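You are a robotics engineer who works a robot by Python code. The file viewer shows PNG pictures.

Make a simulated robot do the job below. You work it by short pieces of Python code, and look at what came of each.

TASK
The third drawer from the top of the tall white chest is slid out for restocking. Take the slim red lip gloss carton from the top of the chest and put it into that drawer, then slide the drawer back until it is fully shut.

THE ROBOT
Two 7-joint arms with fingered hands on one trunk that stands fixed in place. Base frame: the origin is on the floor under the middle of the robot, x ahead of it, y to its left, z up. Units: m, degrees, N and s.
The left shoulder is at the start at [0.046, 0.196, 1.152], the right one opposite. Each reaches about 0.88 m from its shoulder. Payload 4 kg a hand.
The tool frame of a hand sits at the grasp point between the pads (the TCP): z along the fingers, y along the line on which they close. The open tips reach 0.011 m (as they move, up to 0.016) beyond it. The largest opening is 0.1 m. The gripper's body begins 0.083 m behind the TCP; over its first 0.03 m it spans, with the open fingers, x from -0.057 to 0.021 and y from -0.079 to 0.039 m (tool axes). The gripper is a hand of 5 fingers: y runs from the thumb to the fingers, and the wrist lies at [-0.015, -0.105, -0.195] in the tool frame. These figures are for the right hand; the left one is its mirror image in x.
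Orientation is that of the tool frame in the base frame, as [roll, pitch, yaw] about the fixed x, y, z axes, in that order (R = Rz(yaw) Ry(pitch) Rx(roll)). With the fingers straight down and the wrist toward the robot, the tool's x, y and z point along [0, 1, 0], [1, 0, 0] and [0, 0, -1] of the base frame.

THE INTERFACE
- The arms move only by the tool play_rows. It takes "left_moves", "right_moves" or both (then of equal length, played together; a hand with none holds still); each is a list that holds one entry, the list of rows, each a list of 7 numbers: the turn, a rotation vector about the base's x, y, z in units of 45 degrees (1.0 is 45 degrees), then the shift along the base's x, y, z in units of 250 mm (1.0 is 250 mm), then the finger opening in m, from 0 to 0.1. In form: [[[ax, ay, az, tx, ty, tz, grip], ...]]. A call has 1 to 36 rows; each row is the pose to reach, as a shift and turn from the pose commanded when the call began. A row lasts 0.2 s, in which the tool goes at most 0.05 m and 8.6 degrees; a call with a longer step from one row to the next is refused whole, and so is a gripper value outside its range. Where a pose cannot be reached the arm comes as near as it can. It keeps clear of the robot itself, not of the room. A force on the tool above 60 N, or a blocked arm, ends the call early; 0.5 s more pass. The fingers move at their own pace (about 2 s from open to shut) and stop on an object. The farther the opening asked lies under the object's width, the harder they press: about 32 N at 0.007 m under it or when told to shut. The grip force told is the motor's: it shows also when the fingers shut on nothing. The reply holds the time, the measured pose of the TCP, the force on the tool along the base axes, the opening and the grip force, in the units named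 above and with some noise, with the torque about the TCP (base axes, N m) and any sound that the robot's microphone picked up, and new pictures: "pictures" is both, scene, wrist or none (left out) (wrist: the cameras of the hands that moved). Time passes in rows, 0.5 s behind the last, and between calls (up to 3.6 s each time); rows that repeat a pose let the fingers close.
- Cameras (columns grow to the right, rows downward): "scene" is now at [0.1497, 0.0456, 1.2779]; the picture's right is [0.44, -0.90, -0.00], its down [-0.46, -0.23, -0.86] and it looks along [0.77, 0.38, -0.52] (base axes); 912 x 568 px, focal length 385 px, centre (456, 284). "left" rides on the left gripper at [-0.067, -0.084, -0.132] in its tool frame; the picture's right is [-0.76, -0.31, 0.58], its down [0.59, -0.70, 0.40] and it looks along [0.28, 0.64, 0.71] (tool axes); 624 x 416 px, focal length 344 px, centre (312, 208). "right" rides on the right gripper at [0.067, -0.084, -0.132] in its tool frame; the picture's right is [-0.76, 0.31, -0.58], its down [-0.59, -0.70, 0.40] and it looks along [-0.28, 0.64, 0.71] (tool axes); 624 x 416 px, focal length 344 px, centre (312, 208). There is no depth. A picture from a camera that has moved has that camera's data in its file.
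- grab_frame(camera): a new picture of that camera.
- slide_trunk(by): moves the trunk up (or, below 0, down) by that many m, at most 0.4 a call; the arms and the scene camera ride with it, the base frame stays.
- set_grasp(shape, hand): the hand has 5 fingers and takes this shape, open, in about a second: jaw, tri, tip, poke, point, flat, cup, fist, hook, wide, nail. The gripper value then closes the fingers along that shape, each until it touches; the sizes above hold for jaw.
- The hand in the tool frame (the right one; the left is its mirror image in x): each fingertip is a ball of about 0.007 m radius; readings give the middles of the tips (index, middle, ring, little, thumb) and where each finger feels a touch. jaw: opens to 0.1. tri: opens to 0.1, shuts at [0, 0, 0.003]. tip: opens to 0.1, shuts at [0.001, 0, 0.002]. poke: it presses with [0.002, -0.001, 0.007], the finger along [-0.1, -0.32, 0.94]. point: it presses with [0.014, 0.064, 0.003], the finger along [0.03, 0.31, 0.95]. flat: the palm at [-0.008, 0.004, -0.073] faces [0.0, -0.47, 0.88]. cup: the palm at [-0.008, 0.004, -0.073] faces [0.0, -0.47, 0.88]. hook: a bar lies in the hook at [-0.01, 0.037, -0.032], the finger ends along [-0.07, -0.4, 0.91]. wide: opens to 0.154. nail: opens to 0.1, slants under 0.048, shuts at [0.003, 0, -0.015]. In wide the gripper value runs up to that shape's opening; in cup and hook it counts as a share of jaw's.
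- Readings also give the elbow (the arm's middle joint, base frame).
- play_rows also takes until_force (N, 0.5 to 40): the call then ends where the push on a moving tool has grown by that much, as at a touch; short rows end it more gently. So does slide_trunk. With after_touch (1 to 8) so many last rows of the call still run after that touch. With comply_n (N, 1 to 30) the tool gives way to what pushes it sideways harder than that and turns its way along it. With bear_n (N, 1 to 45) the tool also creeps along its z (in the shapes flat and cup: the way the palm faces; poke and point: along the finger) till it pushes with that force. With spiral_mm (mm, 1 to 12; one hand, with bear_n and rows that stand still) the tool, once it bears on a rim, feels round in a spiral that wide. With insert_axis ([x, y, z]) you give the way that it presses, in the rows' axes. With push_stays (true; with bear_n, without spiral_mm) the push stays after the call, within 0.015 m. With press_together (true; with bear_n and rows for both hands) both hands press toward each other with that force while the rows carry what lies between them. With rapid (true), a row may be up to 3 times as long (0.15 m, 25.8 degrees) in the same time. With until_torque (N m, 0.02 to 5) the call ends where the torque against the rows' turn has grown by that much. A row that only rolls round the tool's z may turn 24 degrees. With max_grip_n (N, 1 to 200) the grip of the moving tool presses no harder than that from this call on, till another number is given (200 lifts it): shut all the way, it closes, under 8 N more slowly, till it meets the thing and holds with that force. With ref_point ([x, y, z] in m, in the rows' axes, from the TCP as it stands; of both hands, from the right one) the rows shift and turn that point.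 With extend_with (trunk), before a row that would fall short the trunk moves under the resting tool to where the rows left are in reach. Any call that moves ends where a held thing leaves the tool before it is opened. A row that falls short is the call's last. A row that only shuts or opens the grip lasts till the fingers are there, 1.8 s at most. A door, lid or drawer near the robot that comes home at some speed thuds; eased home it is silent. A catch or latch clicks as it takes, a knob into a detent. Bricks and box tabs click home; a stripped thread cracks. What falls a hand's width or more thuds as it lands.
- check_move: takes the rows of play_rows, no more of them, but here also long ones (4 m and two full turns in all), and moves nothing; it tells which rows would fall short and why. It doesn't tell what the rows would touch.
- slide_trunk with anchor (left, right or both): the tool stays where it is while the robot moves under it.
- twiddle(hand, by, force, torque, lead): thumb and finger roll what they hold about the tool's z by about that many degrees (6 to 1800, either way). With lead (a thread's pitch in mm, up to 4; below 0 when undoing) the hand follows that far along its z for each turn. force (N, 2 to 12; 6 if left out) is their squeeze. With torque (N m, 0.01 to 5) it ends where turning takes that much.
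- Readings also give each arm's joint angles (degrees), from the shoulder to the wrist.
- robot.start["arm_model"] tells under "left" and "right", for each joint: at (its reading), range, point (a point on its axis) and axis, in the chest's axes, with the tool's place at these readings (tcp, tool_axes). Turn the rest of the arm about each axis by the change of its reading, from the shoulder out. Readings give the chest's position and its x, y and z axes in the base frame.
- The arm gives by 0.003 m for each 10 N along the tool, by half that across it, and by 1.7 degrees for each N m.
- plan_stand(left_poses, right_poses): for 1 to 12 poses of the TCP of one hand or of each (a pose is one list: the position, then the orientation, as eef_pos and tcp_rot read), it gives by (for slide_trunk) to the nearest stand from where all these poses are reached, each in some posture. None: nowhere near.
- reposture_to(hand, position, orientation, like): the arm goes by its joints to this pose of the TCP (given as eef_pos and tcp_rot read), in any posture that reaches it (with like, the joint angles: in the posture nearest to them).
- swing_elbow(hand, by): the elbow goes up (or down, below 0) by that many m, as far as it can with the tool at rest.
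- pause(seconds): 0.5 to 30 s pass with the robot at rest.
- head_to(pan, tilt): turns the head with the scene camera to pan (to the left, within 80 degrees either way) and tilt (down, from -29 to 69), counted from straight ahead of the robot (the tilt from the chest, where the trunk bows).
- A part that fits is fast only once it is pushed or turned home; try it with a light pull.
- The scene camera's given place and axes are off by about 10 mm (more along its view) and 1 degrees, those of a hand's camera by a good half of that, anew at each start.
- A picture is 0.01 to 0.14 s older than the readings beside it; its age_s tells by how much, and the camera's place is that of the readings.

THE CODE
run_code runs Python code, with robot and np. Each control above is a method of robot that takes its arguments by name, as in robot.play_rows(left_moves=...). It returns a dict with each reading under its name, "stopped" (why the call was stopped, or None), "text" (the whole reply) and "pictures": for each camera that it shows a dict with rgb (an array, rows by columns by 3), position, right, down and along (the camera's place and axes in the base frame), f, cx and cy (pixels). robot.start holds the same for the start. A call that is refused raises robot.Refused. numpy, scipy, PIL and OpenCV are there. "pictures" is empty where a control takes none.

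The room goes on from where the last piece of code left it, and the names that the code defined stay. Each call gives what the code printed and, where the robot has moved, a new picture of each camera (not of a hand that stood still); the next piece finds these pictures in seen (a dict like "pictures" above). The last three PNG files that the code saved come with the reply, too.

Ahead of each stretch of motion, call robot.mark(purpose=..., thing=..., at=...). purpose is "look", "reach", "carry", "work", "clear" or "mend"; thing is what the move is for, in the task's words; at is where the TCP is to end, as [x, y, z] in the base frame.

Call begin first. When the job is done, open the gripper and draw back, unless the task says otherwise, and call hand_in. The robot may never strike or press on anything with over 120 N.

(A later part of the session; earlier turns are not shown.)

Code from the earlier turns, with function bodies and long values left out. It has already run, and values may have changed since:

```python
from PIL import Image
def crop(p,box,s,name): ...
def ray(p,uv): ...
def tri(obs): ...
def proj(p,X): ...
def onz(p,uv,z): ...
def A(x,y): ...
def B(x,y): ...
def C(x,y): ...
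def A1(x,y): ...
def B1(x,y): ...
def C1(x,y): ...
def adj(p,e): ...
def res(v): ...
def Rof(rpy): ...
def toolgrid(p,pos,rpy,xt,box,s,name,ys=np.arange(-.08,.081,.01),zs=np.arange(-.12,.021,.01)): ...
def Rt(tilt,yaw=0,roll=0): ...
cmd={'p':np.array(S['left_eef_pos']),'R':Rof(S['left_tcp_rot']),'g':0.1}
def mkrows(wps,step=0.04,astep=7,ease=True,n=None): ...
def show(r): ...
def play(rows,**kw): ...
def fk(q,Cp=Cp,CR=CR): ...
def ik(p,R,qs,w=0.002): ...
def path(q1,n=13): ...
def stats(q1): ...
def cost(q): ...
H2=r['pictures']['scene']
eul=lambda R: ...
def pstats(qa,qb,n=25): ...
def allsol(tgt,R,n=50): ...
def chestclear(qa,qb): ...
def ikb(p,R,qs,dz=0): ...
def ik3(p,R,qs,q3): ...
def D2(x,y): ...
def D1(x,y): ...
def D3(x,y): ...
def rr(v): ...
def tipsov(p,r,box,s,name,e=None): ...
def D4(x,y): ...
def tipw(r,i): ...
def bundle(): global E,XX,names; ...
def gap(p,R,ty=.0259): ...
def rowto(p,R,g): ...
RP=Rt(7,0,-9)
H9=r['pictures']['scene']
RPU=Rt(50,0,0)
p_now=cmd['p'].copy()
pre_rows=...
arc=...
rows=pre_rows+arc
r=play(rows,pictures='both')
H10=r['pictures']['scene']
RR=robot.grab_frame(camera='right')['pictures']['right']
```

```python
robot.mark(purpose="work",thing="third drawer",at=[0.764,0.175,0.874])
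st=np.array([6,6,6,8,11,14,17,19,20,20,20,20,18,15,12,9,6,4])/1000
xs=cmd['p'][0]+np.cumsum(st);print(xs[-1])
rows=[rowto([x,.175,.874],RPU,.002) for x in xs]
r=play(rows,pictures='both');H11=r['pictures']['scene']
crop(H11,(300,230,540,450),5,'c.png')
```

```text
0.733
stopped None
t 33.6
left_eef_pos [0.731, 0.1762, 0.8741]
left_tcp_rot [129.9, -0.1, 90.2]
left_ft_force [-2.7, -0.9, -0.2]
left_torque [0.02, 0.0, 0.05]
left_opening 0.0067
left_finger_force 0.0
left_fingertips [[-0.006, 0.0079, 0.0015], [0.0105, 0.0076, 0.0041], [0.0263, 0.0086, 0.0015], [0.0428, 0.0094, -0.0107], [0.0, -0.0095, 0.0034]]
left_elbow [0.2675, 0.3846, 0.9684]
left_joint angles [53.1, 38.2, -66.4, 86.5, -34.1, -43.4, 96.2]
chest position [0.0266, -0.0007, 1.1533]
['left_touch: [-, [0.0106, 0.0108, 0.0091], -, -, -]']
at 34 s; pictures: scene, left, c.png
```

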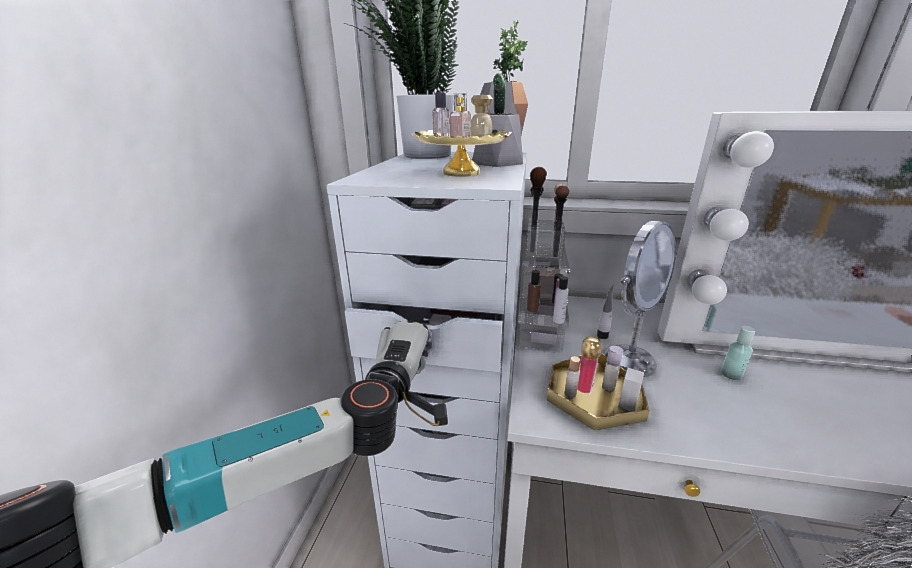

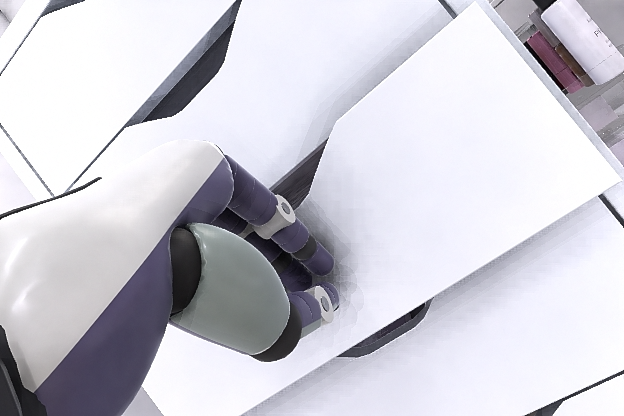

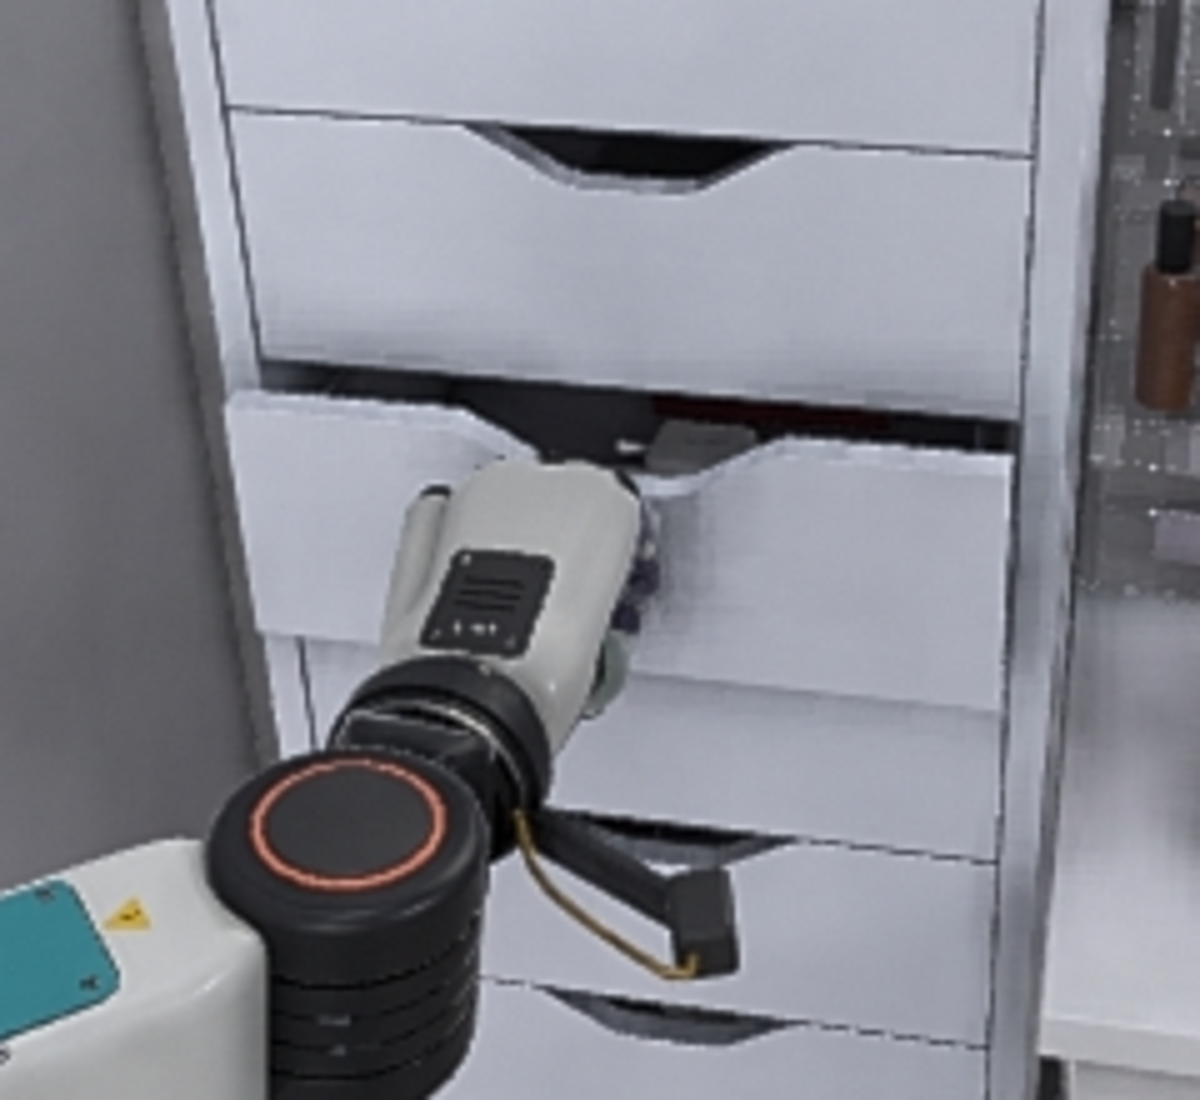

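```python
robot.mark(purpose="work",thing="third drawer",at=[0.765,0.175,0.874])
xs=[.738,.743,.748,.753,.757,.760,.763,.765,.767,.769,.771,.773,.775,.777]
rows=[rowto([x,.175,.874],RPU,.002) for x in xs]
r=play(rows,until_force=9,pictures='both');H12=r['pictures']['scene'];print(r['text'][-400:])
crop(H12,(300,230,540,450),5,'c.png')
RR=robot.grab_frame(camera='right')['pictures']['right']
crop(RR,(0,100,220,320),5,'b.png')
```

```text
stopped stopped in row 14 (left hand): the force on the tool changed by as much as was asked; the commanded pose now lies on the row's line, as far along as the tool got
t 37.0
left_eef_pos [0.7681, 0.1747, 0.8739]
left_tcp_rot [129.9, -0.1, 90.3]
left_ft_force [-8.5, 0.5, -1.0]
left_torque [0.06, -0.06, 0.07]
left_opening 0.008
left_finger_force 0.1
left_fingertips [[-0.006, 0.0071, 0.0008], [0.0112, 0.0063, 0.0036], [0.0276, 0.0085, 0.0], [0.0428, 0.0094, -0.0107], [0.0, -0.0095, 0.0034]]
left_elbow [0.2927, 0.3628, 0.9727]
left_joint angles [56.4, 33.3, -66.4, 76.1, -35.1, -38.4, 97.8]
chest position [0.0256, -0.0007, 1.1538]
['left_touch: [[-0.0037, 0.0091, 0.0088], [0.0095, 0.0114, 0.0065], -, -, -]', 'heard: thud', "stopped in row 14 (left hand): the force on the tool changed by as much as was asked; the commanded pose now lies on the row's line, as far along as the tool got"]
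l's z of: [320.0, -180.0]
trunk travel left (down, up): [-0.351, 0.396]
chest position: [0.0256, -0.0007, 1.1538]
chest axes: [[0.9963, 0.0, -0.0854], [0.0, 1.0, -0.0002], [0.0854, 0.0002, 0.9963]]
head pan, tilt: [10.1, 25.9]
heard: thud
stopped in row 14 (left hand): the force on the tool changed by as much as was asked; the commanded pose now lies on the row's line, as far along as the tool got
at 37 s; pictures: scene, left, c.png, b.png
```

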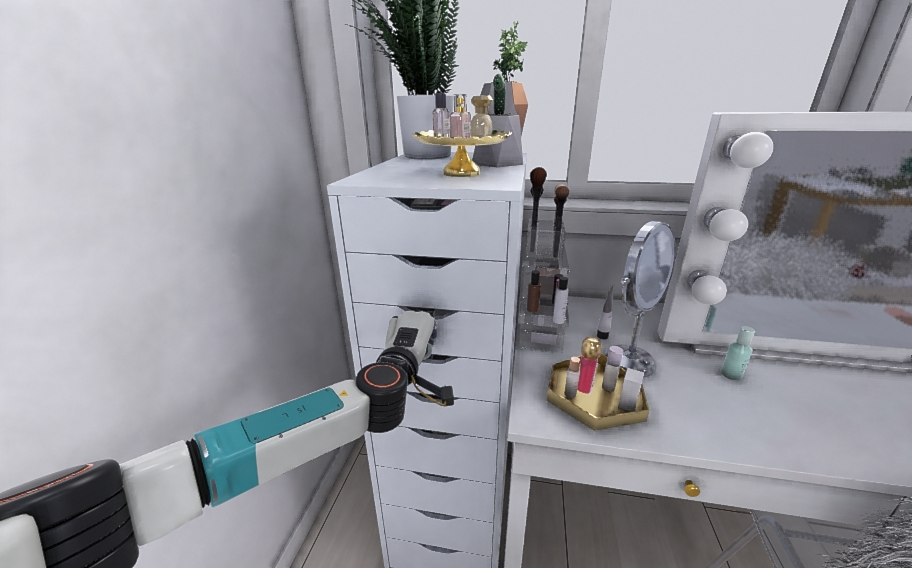

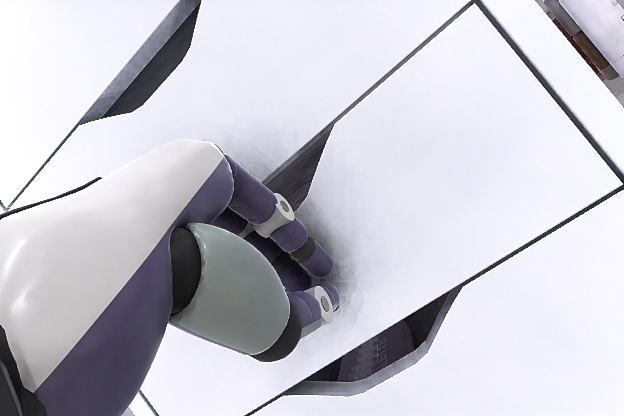

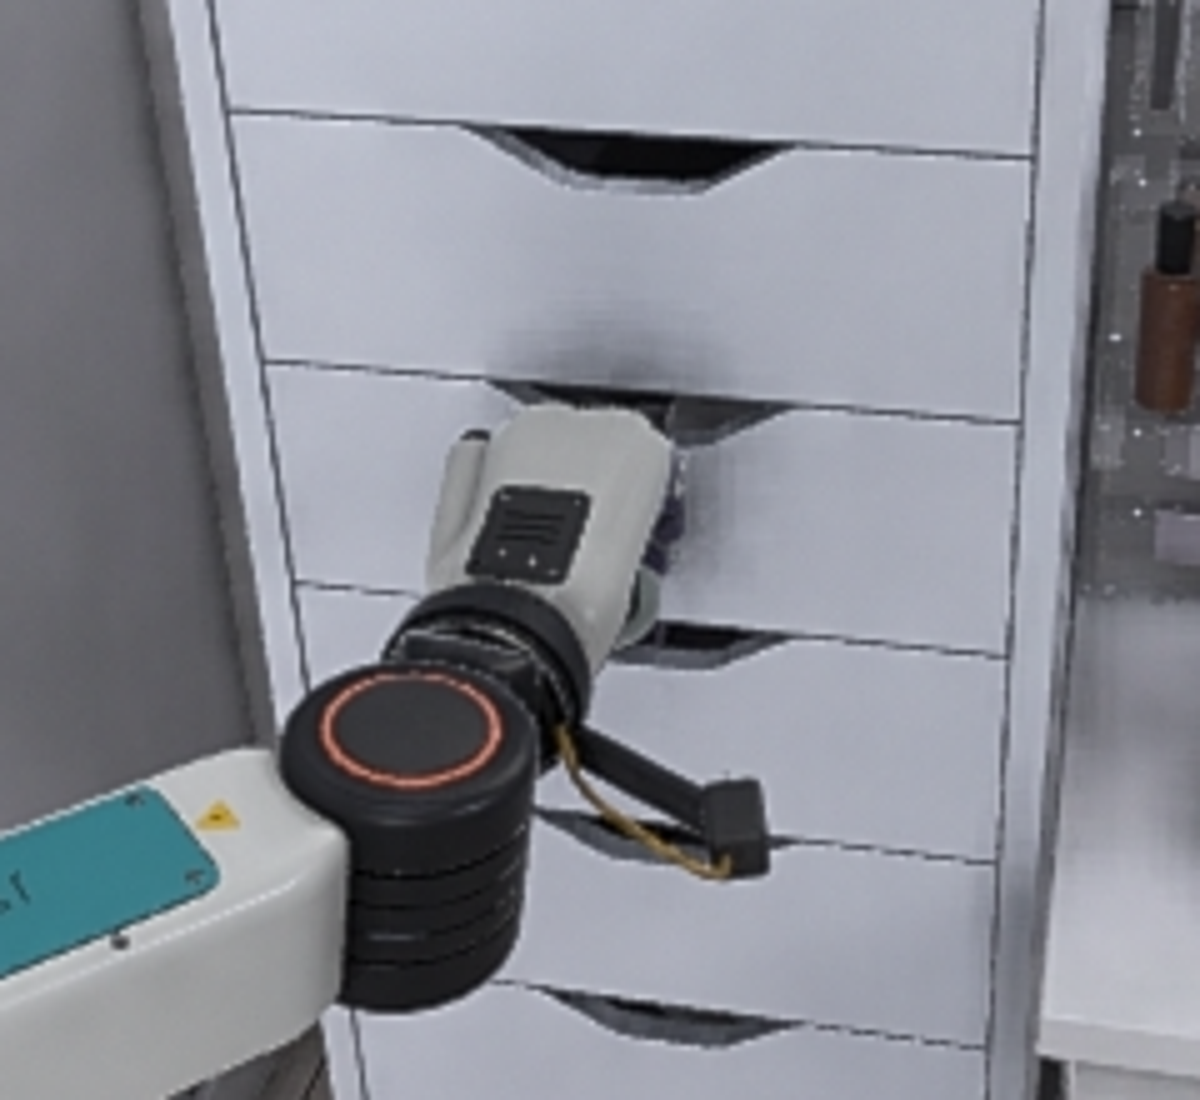

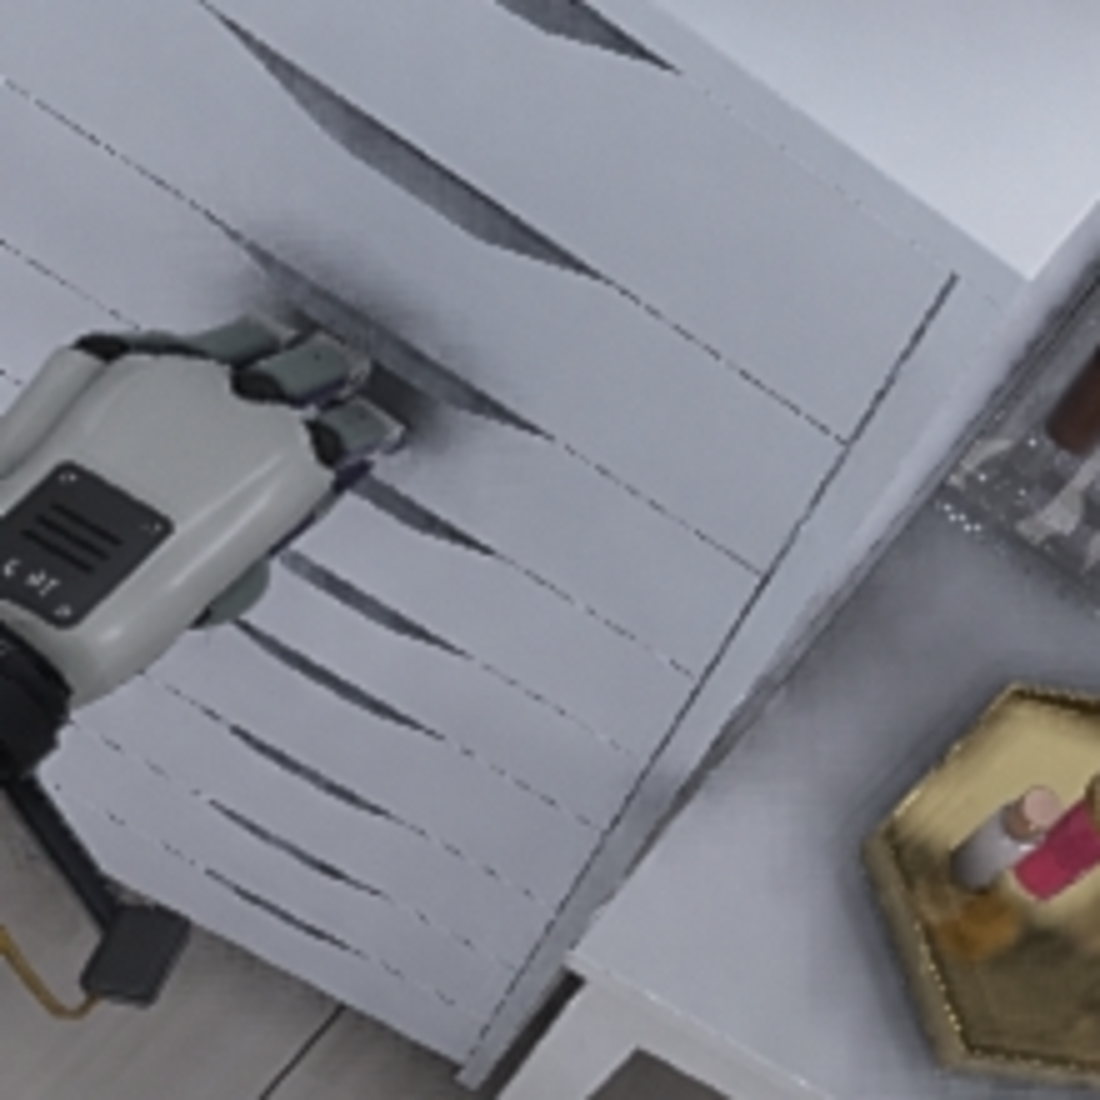

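```python
robot.mark(purpose="clear",thing="third drawer",at=[0.60,0.23,0.88])
rows=mkrows([([.735,.177,.874],RPU,.008),([.67,.20,.877],RPU,.06),([.60,.23,.88],RPU,.1)],step=.025)
rows[-1][6]=.1;rows[-2][6]=.1
r=play(rows,pictures='both');H13=r['pictures']['scene']
crop(H13,(300,60,560,420),4,'c.png')
RR=robot.grab_frame(camera='right')['pictures']['right']
Image.fromarray(RR['rgb']).resize((1248,832),Image.BICUBIC).save('b.png')
Image.fromarray(np.hstack([H2['rgb'][10:200,370:560],H13['rgb'][10:200,370:560]])).resize((1520,760),Image.BICUBIC).save('a.png')
```

```text
stopped None
t 39.8
left_eef_pos [0.6041, 0.2305, 0.8781]
left_tcp_rot [129.9, 0.0, 89.6]
left_ft_force [0.2, -0.3, 0.0]
left_torque [0.02, -0.03, -0.03]
left_opening 0.0742
left_finger_force 0.0
left_fingertips [[-0.006, 0.0435, 0.0032], [0.0107, 0.0437, 0.0044], [0.0267, 0.0437, 0.0013], [0.0428, 0.044, -0.0159], [0.0003, -0.0445, 0.0032]]
left_elbow [0.1738, 0.4701, 0.9952]
left_joint angles [40.6, 58.4, -64.7, 113.5, -37.6, -51.6, 100.4]
chest position [0.0263, 0.0006, 1.1538]
[]
at 40 s; pictures: scene, left, c.png, b.png, a.png
```

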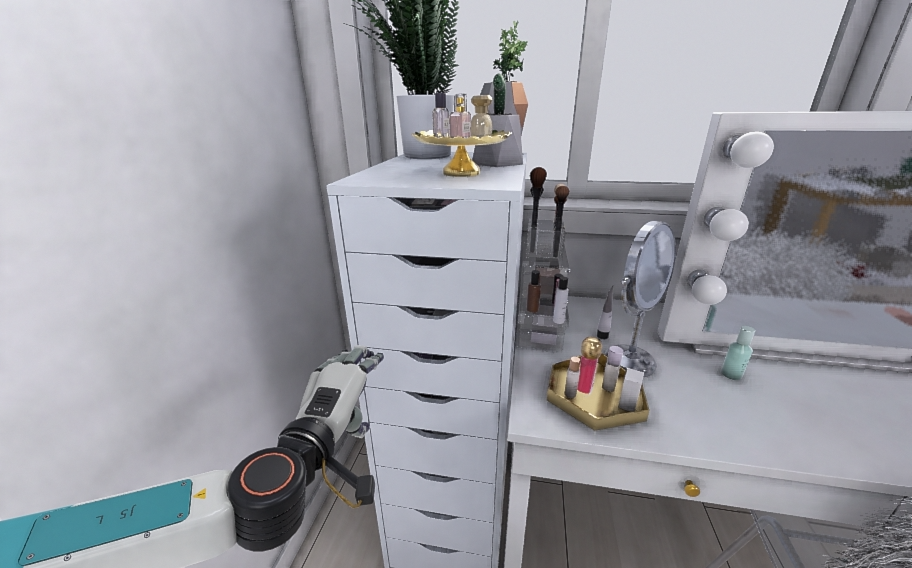

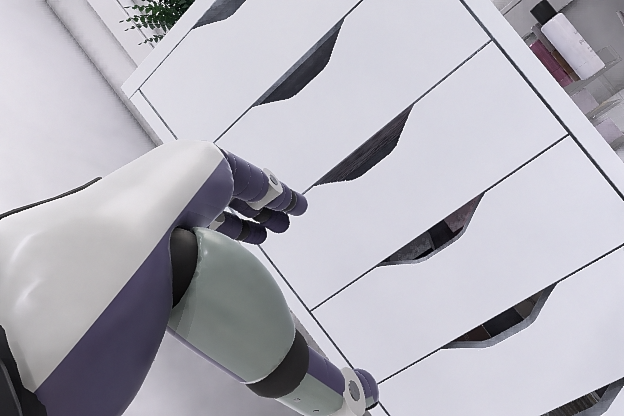

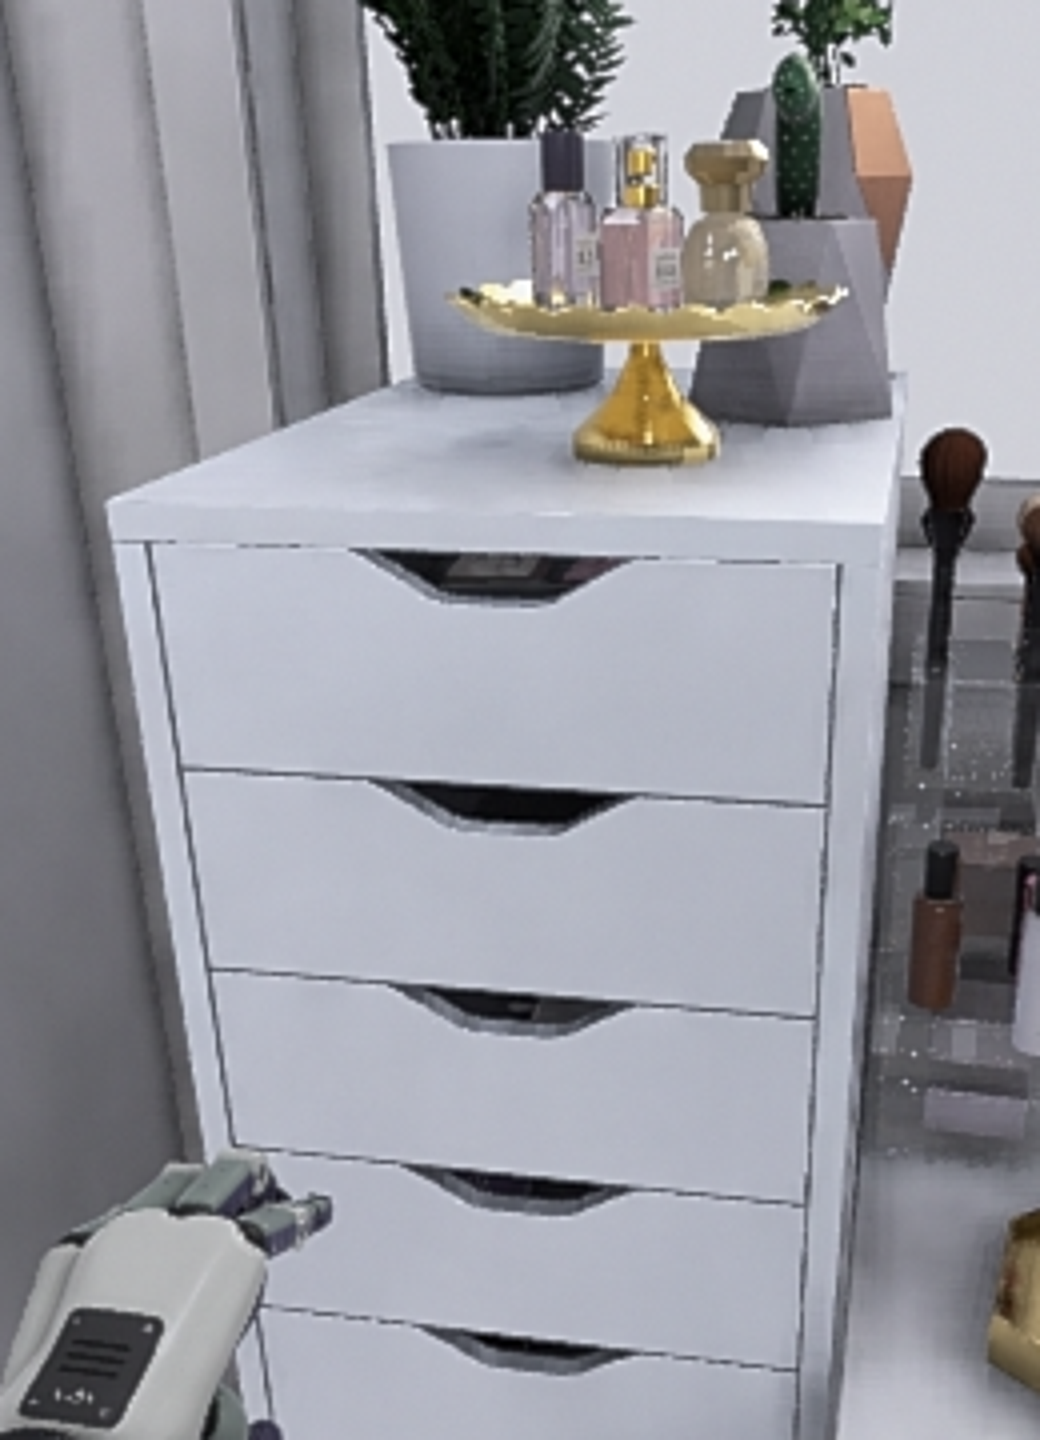

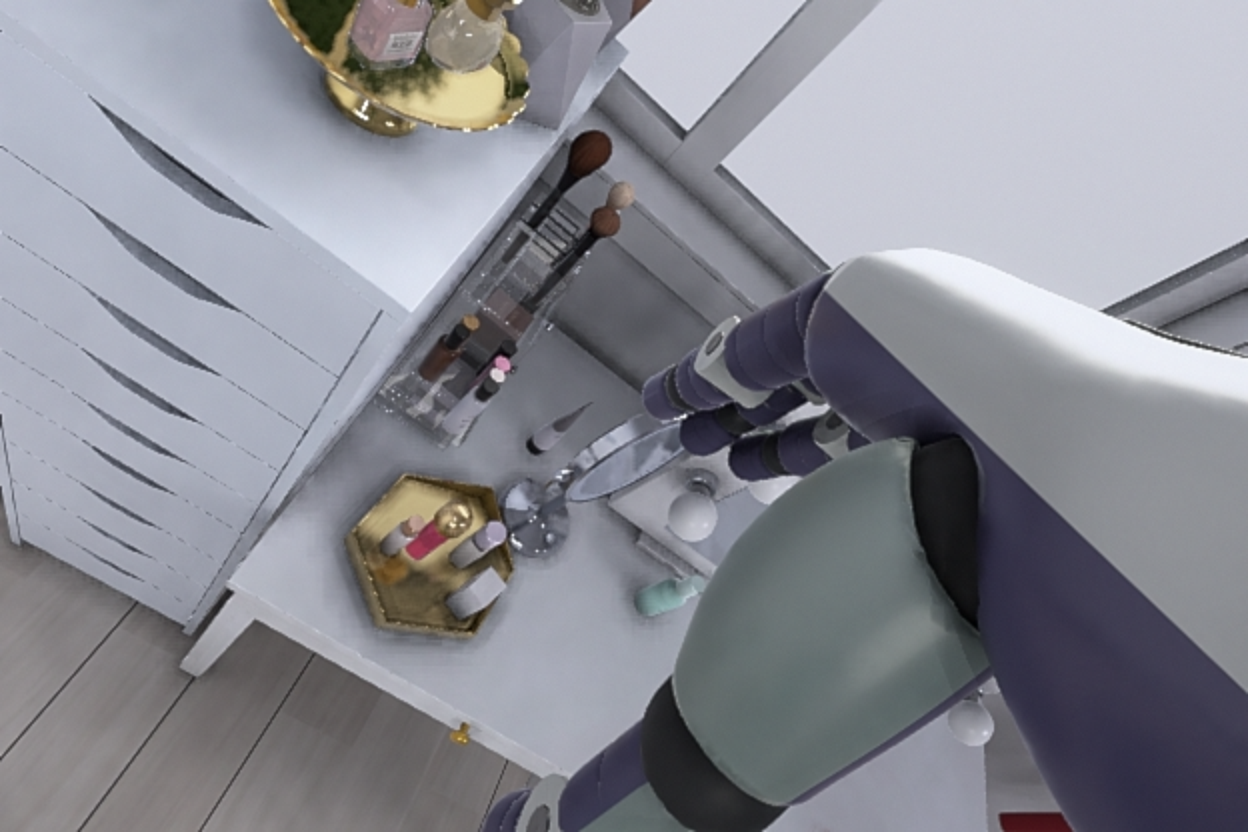

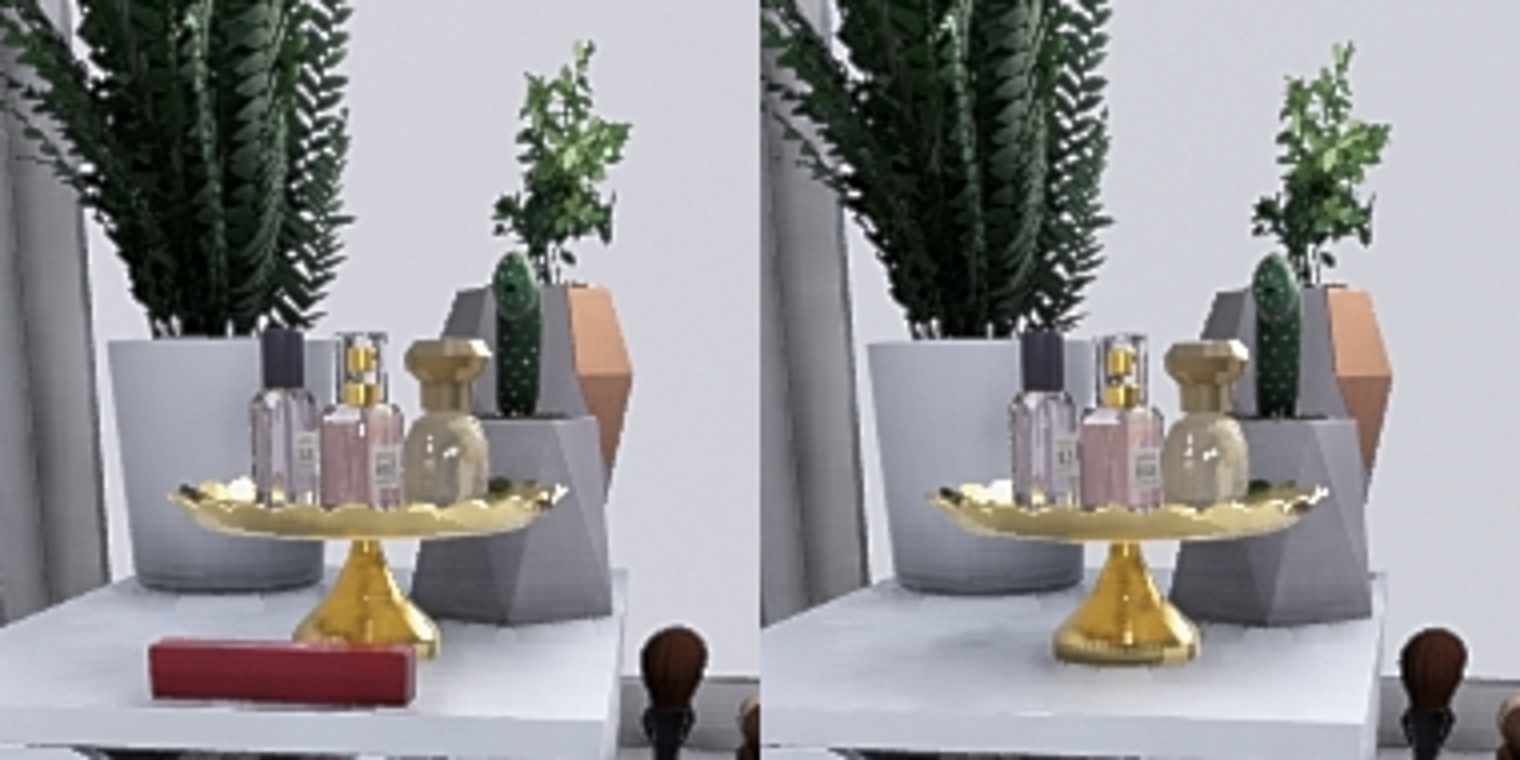

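Request:
hand_in()

```text
Handed in.
```

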